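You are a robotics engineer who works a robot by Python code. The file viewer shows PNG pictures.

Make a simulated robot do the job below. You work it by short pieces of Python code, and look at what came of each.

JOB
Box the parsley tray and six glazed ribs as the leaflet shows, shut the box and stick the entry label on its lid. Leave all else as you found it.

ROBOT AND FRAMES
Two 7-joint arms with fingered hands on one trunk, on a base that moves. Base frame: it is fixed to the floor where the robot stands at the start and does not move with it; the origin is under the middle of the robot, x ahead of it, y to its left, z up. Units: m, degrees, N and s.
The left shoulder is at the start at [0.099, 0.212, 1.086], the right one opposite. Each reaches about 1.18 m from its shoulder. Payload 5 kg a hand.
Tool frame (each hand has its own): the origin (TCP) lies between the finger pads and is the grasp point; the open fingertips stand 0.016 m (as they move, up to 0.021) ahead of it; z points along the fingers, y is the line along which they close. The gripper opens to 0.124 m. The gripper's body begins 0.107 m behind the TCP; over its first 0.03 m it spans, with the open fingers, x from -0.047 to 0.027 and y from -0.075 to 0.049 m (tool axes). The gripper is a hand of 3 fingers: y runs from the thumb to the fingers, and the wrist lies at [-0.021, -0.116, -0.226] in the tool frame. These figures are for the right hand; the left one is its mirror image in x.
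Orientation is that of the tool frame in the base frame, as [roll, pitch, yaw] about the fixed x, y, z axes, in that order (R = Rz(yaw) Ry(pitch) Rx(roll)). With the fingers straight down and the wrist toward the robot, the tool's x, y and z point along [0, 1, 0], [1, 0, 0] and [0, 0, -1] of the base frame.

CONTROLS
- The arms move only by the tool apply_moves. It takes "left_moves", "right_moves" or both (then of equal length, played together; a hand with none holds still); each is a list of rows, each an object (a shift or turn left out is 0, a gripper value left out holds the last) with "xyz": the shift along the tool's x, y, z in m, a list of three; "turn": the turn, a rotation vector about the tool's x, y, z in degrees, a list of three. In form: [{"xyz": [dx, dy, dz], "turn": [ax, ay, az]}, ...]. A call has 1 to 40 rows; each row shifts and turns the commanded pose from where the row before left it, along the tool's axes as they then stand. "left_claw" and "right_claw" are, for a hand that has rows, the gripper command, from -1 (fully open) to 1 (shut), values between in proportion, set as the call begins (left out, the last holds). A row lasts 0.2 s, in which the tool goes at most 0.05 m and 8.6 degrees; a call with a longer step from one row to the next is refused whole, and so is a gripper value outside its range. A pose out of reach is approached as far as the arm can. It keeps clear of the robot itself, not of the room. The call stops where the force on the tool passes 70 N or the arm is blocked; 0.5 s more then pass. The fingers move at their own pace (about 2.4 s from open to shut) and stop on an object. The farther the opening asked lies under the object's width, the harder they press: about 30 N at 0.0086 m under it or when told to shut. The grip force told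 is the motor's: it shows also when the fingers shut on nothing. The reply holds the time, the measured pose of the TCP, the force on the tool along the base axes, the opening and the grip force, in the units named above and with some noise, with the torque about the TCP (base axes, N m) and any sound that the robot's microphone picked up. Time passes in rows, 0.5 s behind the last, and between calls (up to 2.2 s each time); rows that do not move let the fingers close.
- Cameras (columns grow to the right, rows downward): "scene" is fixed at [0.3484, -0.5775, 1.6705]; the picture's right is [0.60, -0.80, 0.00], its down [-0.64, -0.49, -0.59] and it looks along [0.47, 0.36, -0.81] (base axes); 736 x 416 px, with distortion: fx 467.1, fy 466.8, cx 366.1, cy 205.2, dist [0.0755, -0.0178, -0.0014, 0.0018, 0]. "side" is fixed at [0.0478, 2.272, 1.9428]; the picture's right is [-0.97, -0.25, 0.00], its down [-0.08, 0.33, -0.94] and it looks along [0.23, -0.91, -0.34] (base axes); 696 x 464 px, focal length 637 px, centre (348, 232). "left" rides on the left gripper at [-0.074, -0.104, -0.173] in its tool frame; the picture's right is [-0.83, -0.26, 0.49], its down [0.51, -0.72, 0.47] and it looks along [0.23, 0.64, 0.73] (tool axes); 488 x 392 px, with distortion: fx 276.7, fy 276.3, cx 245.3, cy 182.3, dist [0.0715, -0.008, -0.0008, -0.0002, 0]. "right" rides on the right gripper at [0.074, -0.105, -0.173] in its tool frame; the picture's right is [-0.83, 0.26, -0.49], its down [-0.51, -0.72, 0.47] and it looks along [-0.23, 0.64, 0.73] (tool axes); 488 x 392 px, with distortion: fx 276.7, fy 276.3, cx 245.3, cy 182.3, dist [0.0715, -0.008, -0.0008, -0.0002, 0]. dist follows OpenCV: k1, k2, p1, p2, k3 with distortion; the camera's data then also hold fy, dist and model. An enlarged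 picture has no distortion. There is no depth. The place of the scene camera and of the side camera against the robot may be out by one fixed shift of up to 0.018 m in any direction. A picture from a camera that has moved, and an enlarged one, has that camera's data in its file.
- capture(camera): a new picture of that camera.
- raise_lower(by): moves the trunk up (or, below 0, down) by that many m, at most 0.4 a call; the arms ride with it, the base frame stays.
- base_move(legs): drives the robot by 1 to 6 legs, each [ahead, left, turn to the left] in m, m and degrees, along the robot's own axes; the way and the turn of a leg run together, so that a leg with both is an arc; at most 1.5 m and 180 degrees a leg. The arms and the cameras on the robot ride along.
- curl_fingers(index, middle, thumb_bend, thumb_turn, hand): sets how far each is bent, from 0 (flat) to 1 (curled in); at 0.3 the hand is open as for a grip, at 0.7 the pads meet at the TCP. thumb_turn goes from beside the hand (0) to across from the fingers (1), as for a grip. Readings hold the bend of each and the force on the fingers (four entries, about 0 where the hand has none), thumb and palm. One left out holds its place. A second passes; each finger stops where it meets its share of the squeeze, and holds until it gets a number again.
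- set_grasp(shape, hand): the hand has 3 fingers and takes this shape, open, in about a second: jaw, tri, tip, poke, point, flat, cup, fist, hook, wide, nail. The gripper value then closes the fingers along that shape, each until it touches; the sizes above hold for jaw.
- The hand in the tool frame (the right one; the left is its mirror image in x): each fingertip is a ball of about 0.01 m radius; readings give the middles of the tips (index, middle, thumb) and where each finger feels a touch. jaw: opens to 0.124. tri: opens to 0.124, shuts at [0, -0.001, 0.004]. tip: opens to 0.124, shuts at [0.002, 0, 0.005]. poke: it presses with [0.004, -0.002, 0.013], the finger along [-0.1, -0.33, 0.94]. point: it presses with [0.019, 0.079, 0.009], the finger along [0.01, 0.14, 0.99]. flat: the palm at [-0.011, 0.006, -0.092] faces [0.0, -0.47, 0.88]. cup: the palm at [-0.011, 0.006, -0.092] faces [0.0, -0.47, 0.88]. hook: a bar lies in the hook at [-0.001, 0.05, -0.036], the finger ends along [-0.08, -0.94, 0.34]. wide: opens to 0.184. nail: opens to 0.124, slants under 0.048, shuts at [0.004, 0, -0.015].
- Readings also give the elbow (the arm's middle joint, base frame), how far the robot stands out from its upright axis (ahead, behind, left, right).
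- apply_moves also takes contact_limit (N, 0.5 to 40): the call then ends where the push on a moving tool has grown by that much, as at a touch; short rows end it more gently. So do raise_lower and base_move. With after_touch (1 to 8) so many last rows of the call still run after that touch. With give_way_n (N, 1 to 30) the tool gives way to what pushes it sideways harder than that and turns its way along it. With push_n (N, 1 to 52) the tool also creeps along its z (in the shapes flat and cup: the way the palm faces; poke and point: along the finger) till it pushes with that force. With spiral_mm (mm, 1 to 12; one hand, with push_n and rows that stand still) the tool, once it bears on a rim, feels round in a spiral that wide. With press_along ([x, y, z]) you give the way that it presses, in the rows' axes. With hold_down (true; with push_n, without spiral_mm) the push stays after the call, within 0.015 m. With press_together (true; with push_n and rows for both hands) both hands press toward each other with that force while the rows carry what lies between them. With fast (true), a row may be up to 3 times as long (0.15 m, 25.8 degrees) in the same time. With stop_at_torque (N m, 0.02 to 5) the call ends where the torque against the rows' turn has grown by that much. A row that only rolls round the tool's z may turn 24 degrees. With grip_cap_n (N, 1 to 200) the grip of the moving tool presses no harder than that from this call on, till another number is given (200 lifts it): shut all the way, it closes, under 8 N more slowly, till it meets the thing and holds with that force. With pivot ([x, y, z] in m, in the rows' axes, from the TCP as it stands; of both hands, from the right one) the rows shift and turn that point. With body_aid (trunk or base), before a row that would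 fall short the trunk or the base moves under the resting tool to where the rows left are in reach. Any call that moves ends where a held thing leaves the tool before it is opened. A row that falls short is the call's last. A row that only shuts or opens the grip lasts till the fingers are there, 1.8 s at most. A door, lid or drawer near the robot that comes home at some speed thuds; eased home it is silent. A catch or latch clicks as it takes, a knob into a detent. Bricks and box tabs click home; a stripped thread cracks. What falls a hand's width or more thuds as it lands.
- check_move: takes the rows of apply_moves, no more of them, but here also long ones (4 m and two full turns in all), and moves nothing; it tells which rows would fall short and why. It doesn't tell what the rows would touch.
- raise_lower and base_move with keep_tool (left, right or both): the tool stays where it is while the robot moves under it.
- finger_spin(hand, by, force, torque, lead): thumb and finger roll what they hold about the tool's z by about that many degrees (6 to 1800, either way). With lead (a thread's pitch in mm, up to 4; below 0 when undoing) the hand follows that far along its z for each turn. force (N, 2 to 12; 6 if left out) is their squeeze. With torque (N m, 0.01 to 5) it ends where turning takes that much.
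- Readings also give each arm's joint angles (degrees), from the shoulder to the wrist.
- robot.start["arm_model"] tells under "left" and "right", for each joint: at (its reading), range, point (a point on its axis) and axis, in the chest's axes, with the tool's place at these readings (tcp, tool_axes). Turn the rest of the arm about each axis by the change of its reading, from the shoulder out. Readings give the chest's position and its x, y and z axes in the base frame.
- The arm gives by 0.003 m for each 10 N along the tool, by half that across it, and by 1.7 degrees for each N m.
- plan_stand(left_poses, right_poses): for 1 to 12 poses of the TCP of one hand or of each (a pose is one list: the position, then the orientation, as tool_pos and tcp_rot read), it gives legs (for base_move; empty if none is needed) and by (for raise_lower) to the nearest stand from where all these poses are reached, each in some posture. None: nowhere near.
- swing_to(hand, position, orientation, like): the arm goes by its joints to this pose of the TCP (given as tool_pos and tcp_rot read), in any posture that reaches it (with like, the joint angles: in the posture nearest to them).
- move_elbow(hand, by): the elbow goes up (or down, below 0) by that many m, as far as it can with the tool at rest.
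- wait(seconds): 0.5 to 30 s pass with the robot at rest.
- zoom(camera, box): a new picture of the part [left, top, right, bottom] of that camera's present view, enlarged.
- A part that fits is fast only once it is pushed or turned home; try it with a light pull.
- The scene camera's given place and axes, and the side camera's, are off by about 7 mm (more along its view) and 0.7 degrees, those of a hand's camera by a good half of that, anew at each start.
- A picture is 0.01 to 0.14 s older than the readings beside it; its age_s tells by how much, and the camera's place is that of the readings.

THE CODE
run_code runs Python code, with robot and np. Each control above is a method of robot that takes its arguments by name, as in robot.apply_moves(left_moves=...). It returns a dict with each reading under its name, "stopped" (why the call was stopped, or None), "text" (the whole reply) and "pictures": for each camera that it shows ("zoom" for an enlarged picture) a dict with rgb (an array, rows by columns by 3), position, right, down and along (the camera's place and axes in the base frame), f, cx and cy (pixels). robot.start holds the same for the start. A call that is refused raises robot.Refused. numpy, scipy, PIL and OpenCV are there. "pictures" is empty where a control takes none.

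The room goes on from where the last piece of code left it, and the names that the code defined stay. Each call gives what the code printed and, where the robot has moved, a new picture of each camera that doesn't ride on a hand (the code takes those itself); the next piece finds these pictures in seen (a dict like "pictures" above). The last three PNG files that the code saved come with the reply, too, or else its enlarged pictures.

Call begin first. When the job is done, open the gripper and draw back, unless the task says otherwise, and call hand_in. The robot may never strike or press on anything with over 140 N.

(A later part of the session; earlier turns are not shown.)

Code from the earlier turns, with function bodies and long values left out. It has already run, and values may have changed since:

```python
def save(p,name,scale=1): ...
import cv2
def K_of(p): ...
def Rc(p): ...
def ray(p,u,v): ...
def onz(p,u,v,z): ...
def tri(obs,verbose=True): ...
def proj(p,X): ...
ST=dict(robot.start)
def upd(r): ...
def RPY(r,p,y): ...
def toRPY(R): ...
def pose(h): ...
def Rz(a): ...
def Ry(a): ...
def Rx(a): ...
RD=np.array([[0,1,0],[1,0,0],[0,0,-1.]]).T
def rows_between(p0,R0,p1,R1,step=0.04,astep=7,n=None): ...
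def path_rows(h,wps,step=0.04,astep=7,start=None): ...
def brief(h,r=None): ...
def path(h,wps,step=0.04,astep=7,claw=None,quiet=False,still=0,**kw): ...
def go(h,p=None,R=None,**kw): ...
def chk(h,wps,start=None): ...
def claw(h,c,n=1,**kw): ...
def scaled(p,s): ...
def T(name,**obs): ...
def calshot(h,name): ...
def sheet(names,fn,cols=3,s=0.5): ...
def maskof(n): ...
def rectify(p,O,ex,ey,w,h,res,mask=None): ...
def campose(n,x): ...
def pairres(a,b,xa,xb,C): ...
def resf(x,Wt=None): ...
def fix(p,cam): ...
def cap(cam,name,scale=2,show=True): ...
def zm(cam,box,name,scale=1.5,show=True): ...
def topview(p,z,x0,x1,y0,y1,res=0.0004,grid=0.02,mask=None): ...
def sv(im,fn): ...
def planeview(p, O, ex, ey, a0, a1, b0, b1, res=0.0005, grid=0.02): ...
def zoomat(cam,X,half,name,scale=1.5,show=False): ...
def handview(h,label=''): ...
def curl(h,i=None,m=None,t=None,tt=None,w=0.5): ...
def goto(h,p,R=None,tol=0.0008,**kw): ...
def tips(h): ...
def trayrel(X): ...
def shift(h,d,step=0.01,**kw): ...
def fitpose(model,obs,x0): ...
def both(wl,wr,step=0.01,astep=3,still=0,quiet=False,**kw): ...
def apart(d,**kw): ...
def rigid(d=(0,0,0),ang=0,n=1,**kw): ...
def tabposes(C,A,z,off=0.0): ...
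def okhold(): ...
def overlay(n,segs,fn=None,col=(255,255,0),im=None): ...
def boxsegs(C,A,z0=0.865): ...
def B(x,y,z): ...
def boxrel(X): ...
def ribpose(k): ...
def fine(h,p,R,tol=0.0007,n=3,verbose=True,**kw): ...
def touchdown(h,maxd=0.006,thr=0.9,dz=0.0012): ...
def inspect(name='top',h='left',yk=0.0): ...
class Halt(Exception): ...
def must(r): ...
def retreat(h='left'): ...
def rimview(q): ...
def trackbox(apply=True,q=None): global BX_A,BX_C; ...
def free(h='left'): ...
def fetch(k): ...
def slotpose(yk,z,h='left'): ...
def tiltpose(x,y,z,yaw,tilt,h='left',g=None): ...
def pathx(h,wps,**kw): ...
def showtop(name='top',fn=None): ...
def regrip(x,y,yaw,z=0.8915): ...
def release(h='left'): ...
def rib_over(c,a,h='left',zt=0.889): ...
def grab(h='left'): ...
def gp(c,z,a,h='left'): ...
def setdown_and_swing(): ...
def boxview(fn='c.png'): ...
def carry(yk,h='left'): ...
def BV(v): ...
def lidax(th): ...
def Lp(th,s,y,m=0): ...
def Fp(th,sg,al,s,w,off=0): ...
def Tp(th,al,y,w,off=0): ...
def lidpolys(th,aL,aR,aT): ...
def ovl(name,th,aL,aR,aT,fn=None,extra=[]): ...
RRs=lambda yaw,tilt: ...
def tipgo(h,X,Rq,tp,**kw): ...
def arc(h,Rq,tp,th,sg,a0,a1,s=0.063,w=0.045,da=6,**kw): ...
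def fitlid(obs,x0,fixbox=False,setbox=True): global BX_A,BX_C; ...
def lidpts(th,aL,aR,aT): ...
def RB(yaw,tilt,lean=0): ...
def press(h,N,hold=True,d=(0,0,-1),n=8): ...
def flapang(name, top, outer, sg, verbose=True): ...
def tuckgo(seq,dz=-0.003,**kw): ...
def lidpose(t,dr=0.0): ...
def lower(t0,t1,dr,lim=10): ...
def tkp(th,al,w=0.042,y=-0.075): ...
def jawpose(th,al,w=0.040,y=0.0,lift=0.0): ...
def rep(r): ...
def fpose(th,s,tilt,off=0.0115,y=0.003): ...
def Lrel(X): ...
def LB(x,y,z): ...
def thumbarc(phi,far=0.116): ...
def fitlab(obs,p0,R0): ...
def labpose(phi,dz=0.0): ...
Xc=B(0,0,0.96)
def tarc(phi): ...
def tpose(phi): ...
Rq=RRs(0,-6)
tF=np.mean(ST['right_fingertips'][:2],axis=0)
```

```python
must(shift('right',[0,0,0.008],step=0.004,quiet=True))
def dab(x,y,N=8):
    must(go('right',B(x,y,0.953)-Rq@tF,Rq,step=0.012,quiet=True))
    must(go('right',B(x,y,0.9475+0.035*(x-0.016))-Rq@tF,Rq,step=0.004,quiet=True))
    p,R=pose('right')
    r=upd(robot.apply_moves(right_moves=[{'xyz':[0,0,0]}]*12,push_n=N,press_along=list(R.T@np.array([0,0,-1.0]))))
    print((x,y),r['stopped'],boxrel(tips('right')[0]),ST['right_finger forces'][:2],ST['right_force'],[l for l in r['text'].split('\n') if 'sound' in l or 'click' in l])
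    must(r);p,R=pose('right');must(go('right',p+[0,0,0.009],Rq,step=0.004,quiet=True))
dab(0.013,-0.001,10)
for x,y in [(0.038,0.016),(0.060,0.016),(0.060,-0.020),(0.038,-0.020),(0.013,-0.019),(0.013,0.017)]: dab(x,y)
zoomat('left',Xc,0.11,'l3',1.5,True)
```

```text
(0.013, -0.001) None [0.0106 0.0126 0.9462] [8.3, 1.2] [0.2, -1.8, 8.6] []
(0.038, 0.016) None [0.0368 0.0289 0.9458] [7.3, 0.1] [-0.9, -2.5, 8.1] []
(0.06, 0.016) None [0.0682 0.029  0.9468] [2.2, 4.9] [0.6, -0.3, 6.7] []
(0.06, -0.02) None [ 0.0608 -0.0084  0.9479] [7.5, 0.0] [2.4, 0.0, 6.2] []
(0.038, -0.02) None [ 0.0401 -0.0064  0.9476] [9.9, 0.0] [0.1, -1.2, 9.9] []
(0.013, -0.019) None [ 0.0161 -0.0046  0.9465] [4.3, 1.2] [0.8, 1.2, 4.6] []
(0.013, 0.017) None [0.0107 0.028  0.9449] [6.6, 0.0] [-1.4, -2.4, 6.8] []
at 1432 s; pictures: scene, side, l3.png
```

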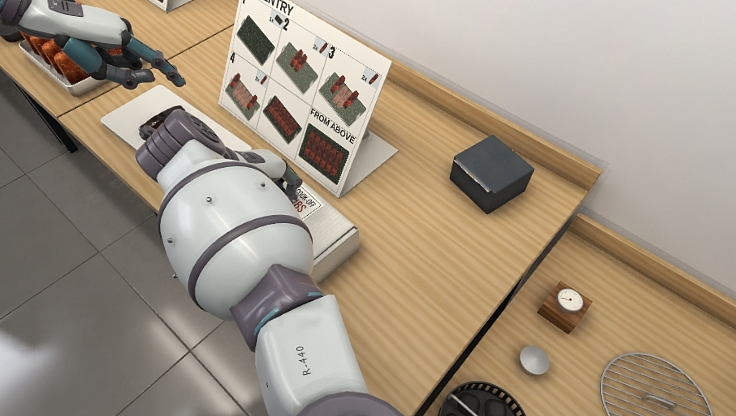

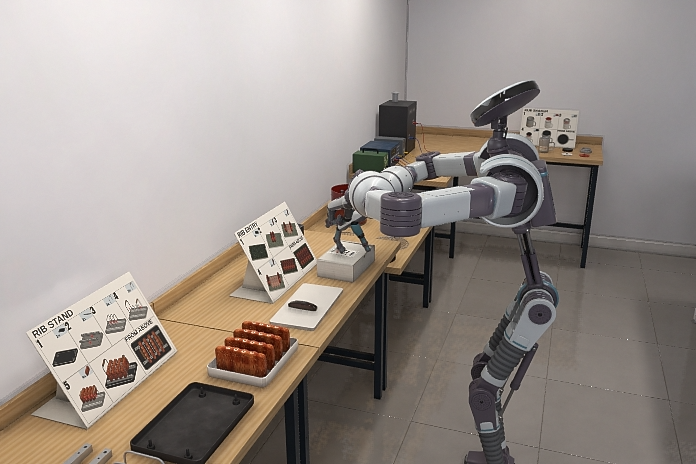

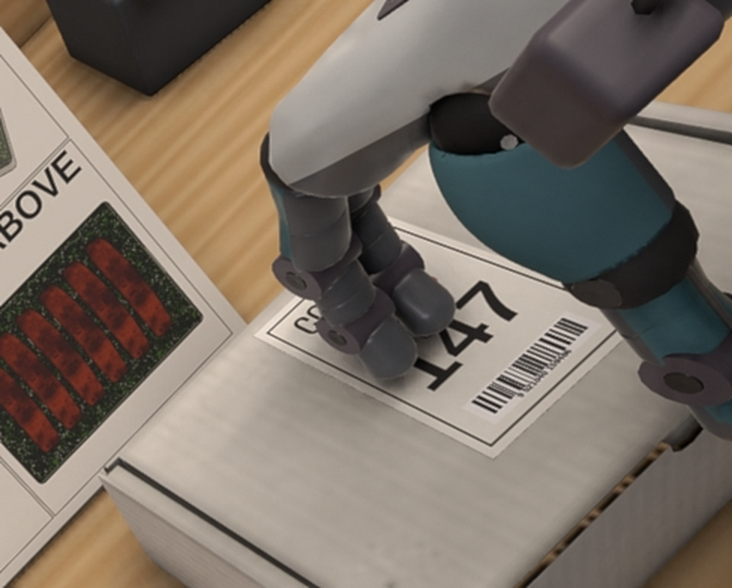

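```python
r=chk('right',[(B(-0.035,-0.04,0.95)-Rq@tF,Rq),(B(-0.035,0.016,0.95)-Rq@tF,Rq)])
if r['text'].startswith('every'):
    for x,y in [(-0.012,0.016),(-0.034,0.016),(-0.034,-0.012),(-0.012,-0.012),(-0.034,-0.039),(-0.012,-0.040),(0.013,-0.041),(0.038,-0.041),(0.058,-0.042)]: dab(x,y,7)
must(shift('right',[0,0,0.08],step=0.02))
must(go('right',[0.60,-0.50,1.15],Rz(20)@RD))
zm('scene',[200,120,400,310],'a',2,True);zoomat('left',Xc,0.14,'l3',1.8,True)
```

```text
every row is in reach
right fingertips at the last pose, as now bent (base frame): [[0.633, -0.113, 0.95], [0.631, -0.136, 0.95], [0.522, -0.114, 0.966]]
(-0.012, 0.016) None [-0.0122  0.0287  0.9448] [9.6, 0.0] [3.4, -0.6, 10.9] []
(-0.034, 0.016) None [-0.0287  0.0284  0.9459] [0.1, 4.5] [0.1, -0.9, 4.6] []
(-0.034, -0.012) None [-0.0324 -0.0032  0.9431] [6.6, 0.0] [1.8, -0.8, 6.5] []
(-0.012, -0.012) None [-0.0107 -0.0001  0.9452] [5.5, 0.0] [0.9, -1.1, 5.9] []
(-0.034, -0.039) None [-0.0314 -0.0273  0.9434] [4.0, 0.9] [-2.1, -0.3, 4.5] []
(-0.012, -0.04) None [-0.0108 -0.0292  0.9429] [5.6, 0.0] [-1.9, -1.6, 5.5] []
(0.013, -0.041) None [ 0.014  -0.0277  0.9454] [7.4, 0.0] [-1.8, -1.5, 7.1] []
(0.038, -0.041) None [ 0.0431 -0.0259  0.9467] [5.9, 0.1] [-0.8, 2.0, 5.1] []
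(0.058, -0.042) None [ 0.057  -0.032   0.9458] [8.1, 0.0] [2.9, -1.0, 8.0] []
right t=1485.3 pos=[ 0.6756 -0.1876  1.0389] rot=[-173.2    0.2   81.4] F=[0.5, 0.6, 0.0] T=[0.03, -0.02, -0.02] w=0.0983 g=0.1 ff=[0.0, 0.0, 0.0, 0.0, 0.1, 0.1]
  >> right joints allow a turn about the tool's z of: [110.0, -230.0]
right t=1487.7 pos=[ 0.6008 -0.5014  1.1526] rot=[179.9  -0.1 110.2] F=[-0.1, 0.7, 0.5] T=[-0.04, 0.01, 0.01] w=0.0983 g=0.0 ff=[0.0, 0.0, 0.0, 0.0, 0.0, 0.0]
  >> right joints allow a turn about the tool's z of: [160.0, -170.0]
at 1488 s; pictures: scene, side, a.png, l3.png
```

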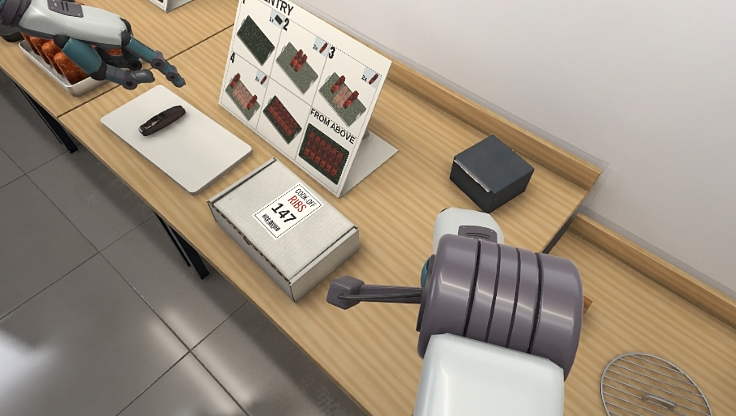

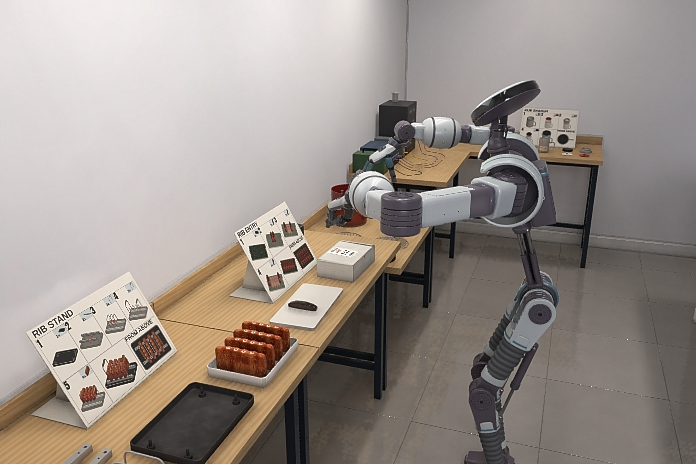

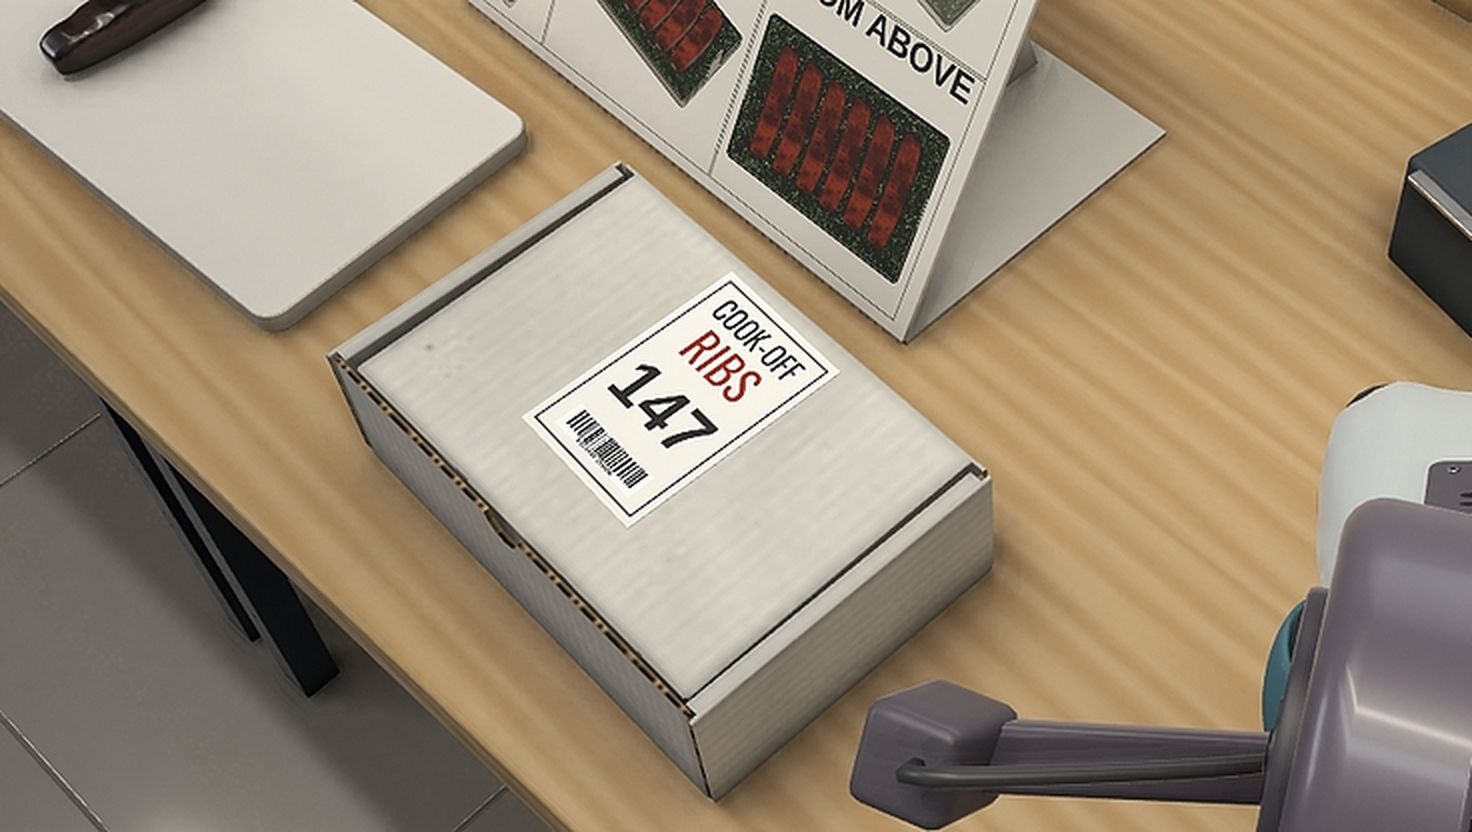

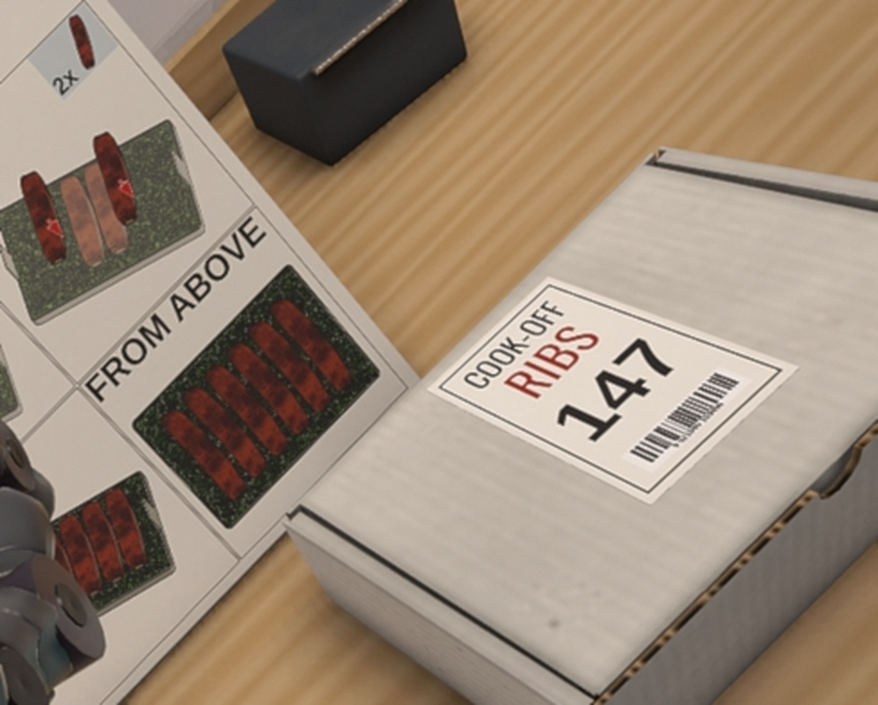

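```python
r=upd(robot.set_grasp(shape='jaw',hand='left'));r=upd(robot.set_grasp(shape='jaw',hand='right'))
wl=[(np.array([0.55,0.50,1.22]),RD)];wr=[(np.array([0.48,-0.72,1.22]),RD)]
a=chk('left',wl);b=chk('right',wr)
if a['text'].startswith('every'): must(path('left',wl,claw=-1))
if b['text'].startswith('every'): must(path('right',wr,claw=-1))
upd(robot.wait(seconds=10))
now=robot.capture(camera='scene')['pictures']['scene']['rgb'];st=robot.start['pictures']['scene']['rgb']
sv(cv2.resize(np.vstack([st,now]),None,fx=1.5,fy=1.5,interpolation=cv2.INTER_CUBIC),'cmp.png')
zoomat('side',B(0,0.05,0.92),0.1,'d1',1.3,True)
q=zoomat('scene',B(0,0,0.92),0.14,'s3',1.6,False)
sv(planeview(q,B(0,0,0.936),BV([0,-1,0]),BV([-1,0,0]),-0.14,0.14,-0.095,0.095,res=0.00025,grid=0.02),'top.png')
print(ST['left_gripper_width'],ST['right_gripper_width'],ST['left_tool_pos'],ST['right_tool_pos'])
```

```text
every row is in reach
left fingertips at the last pose, as now bent (base frame): [[0.62, 0.491, 1.218], [0.621, 0.516, 1.216], [0.476, 0.5, 1.219]]
every row is in reach
right fingertips at the last pose, as now bent (base frame): [[0.552, -0.709, 1.215], [0.553, -0.733, 1.214], [0.409, -0.718, 1.218]]
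left t=1492.5 pos=[0.5491 0.4995 1.2213] rot=[179.8   0.4  90.1] F=[-0.2, -0.6, 0.3] T=[-0.02, -0.01, 0.02] w=0.1212 g=0.0 ff=[0.0, 0.1, 0.0, 0.0, 0.0, 0.0]
  >> left joints allow a turn about the tool's z of: [200.0, -140.0]
right t=1495.2 pos=[ 0.478  -0.7203  1.221 ] rot=[-179.9    0.2   89.9] F=[0.0, -0.3, 0.3] T=[0.0, 0.03, 0.02] w=0.1191 g=0.1 ff=[0.0, 0.1, 0.0, 0.0, 0.0, 0.0]
  >> right joints allow a turn about the tool's z of: [100.0, -100.0]
0.1212 0.1191 [0.5511, 0.4988, 1.2206] [0.4779, -0.7203, 1.2211]
at 1505 s; pictures: scene, side, cmp.png, d1.png, top.png
```

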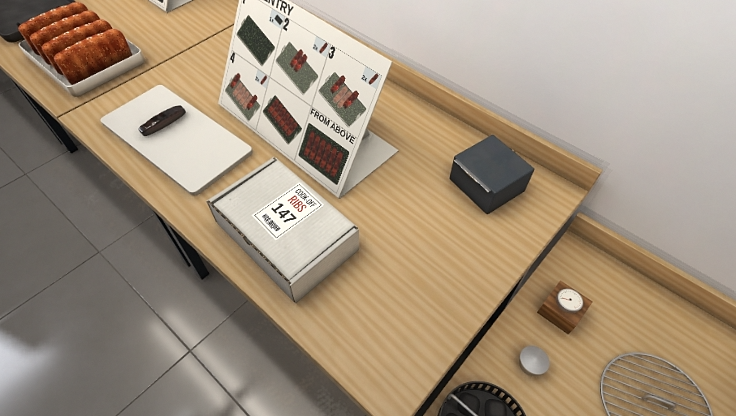

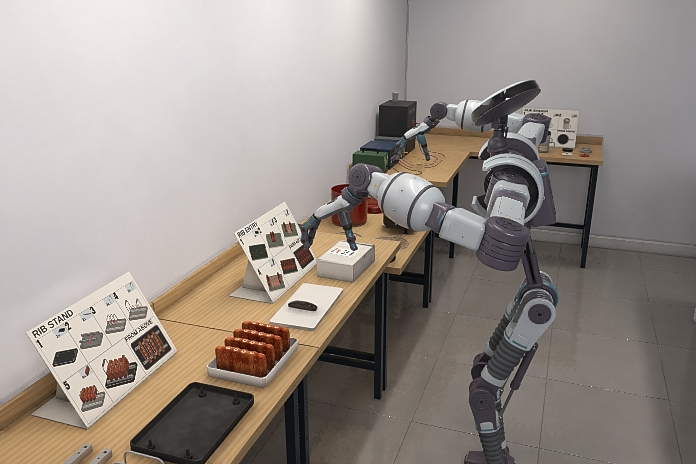

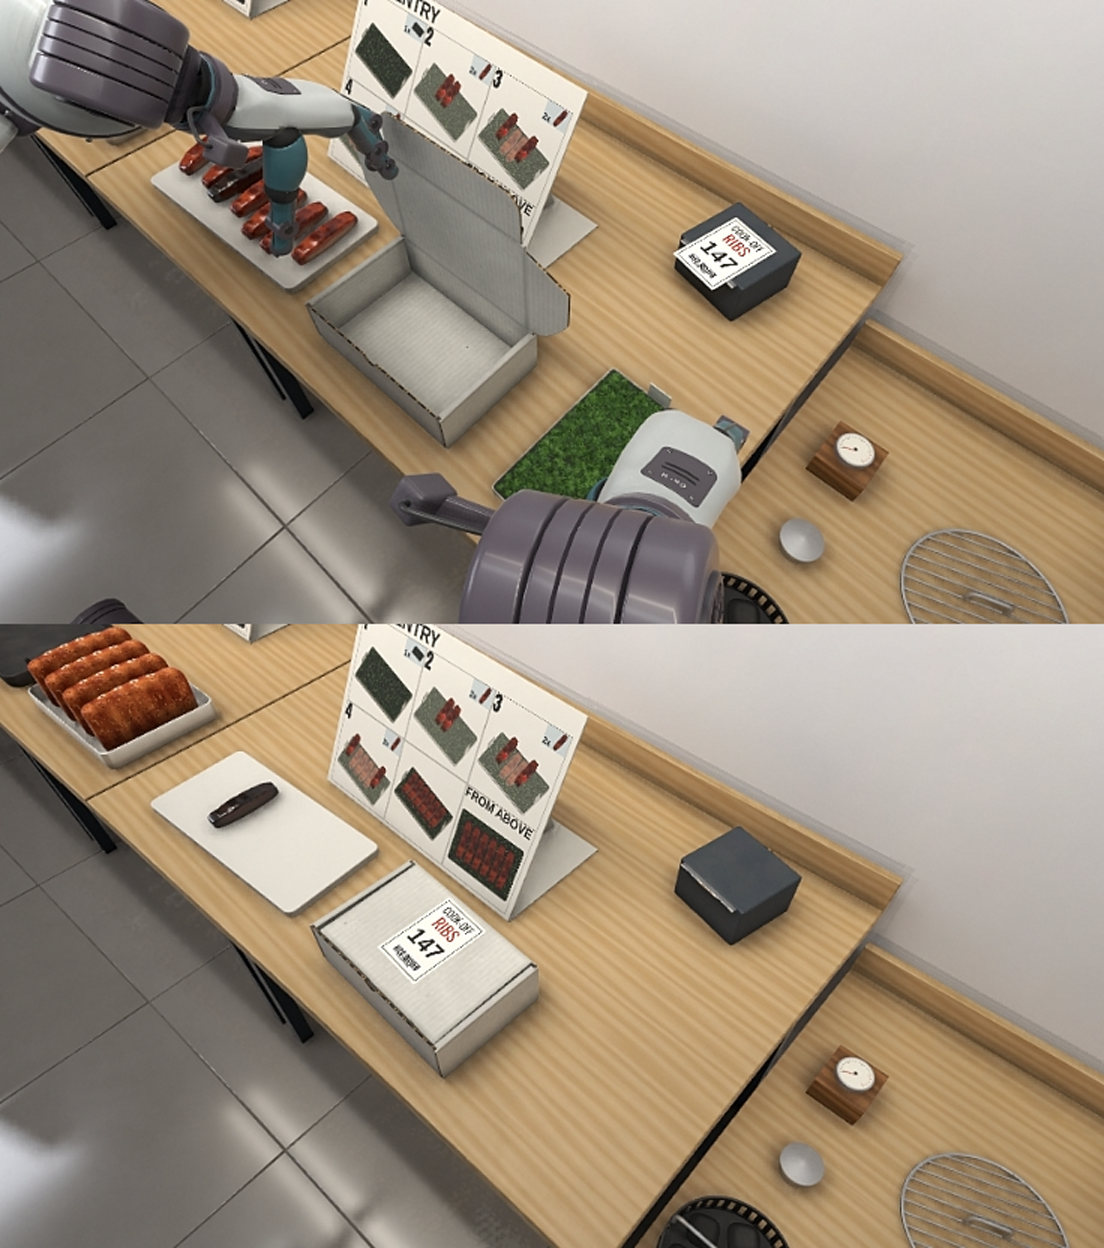

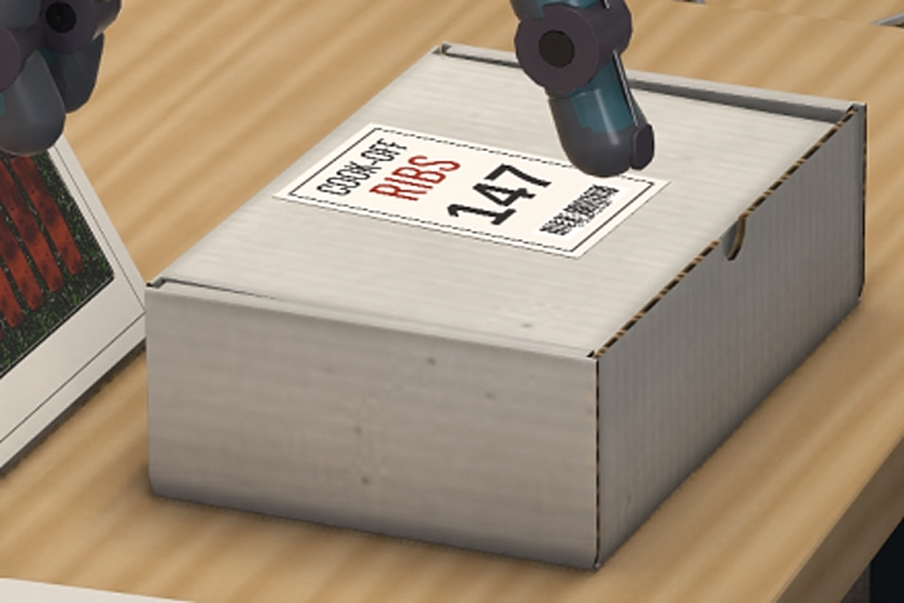

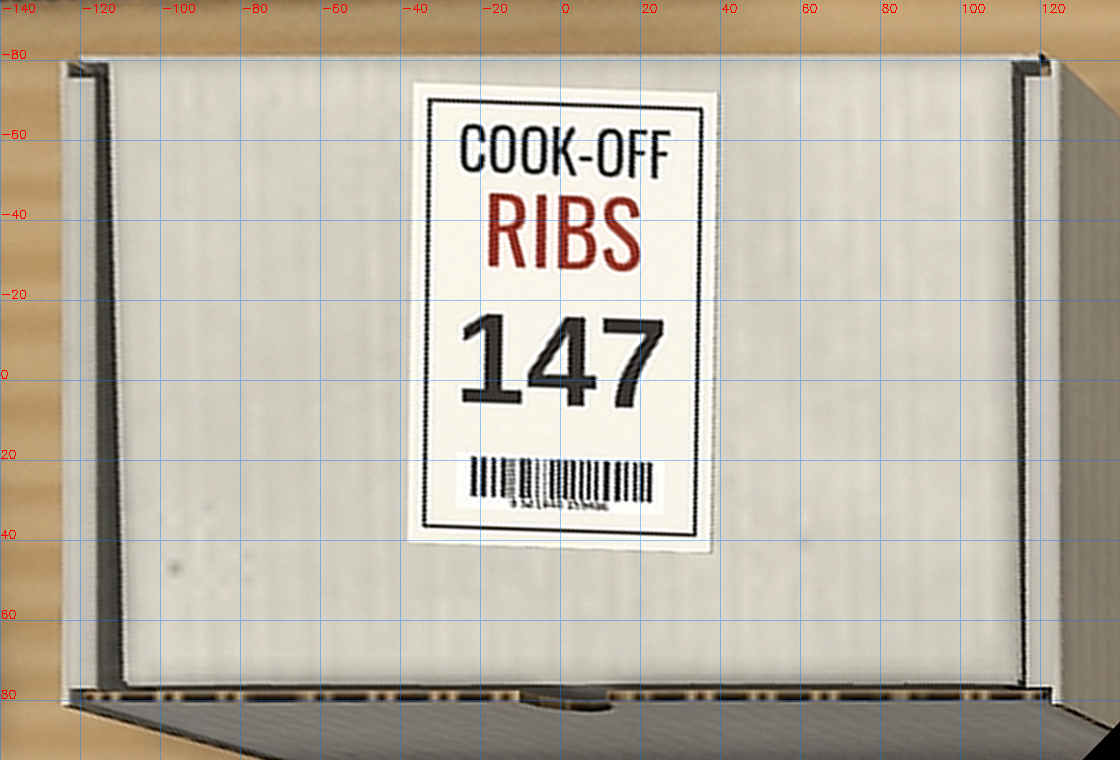

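Request:
hand_in()

```text
Handed in.
```

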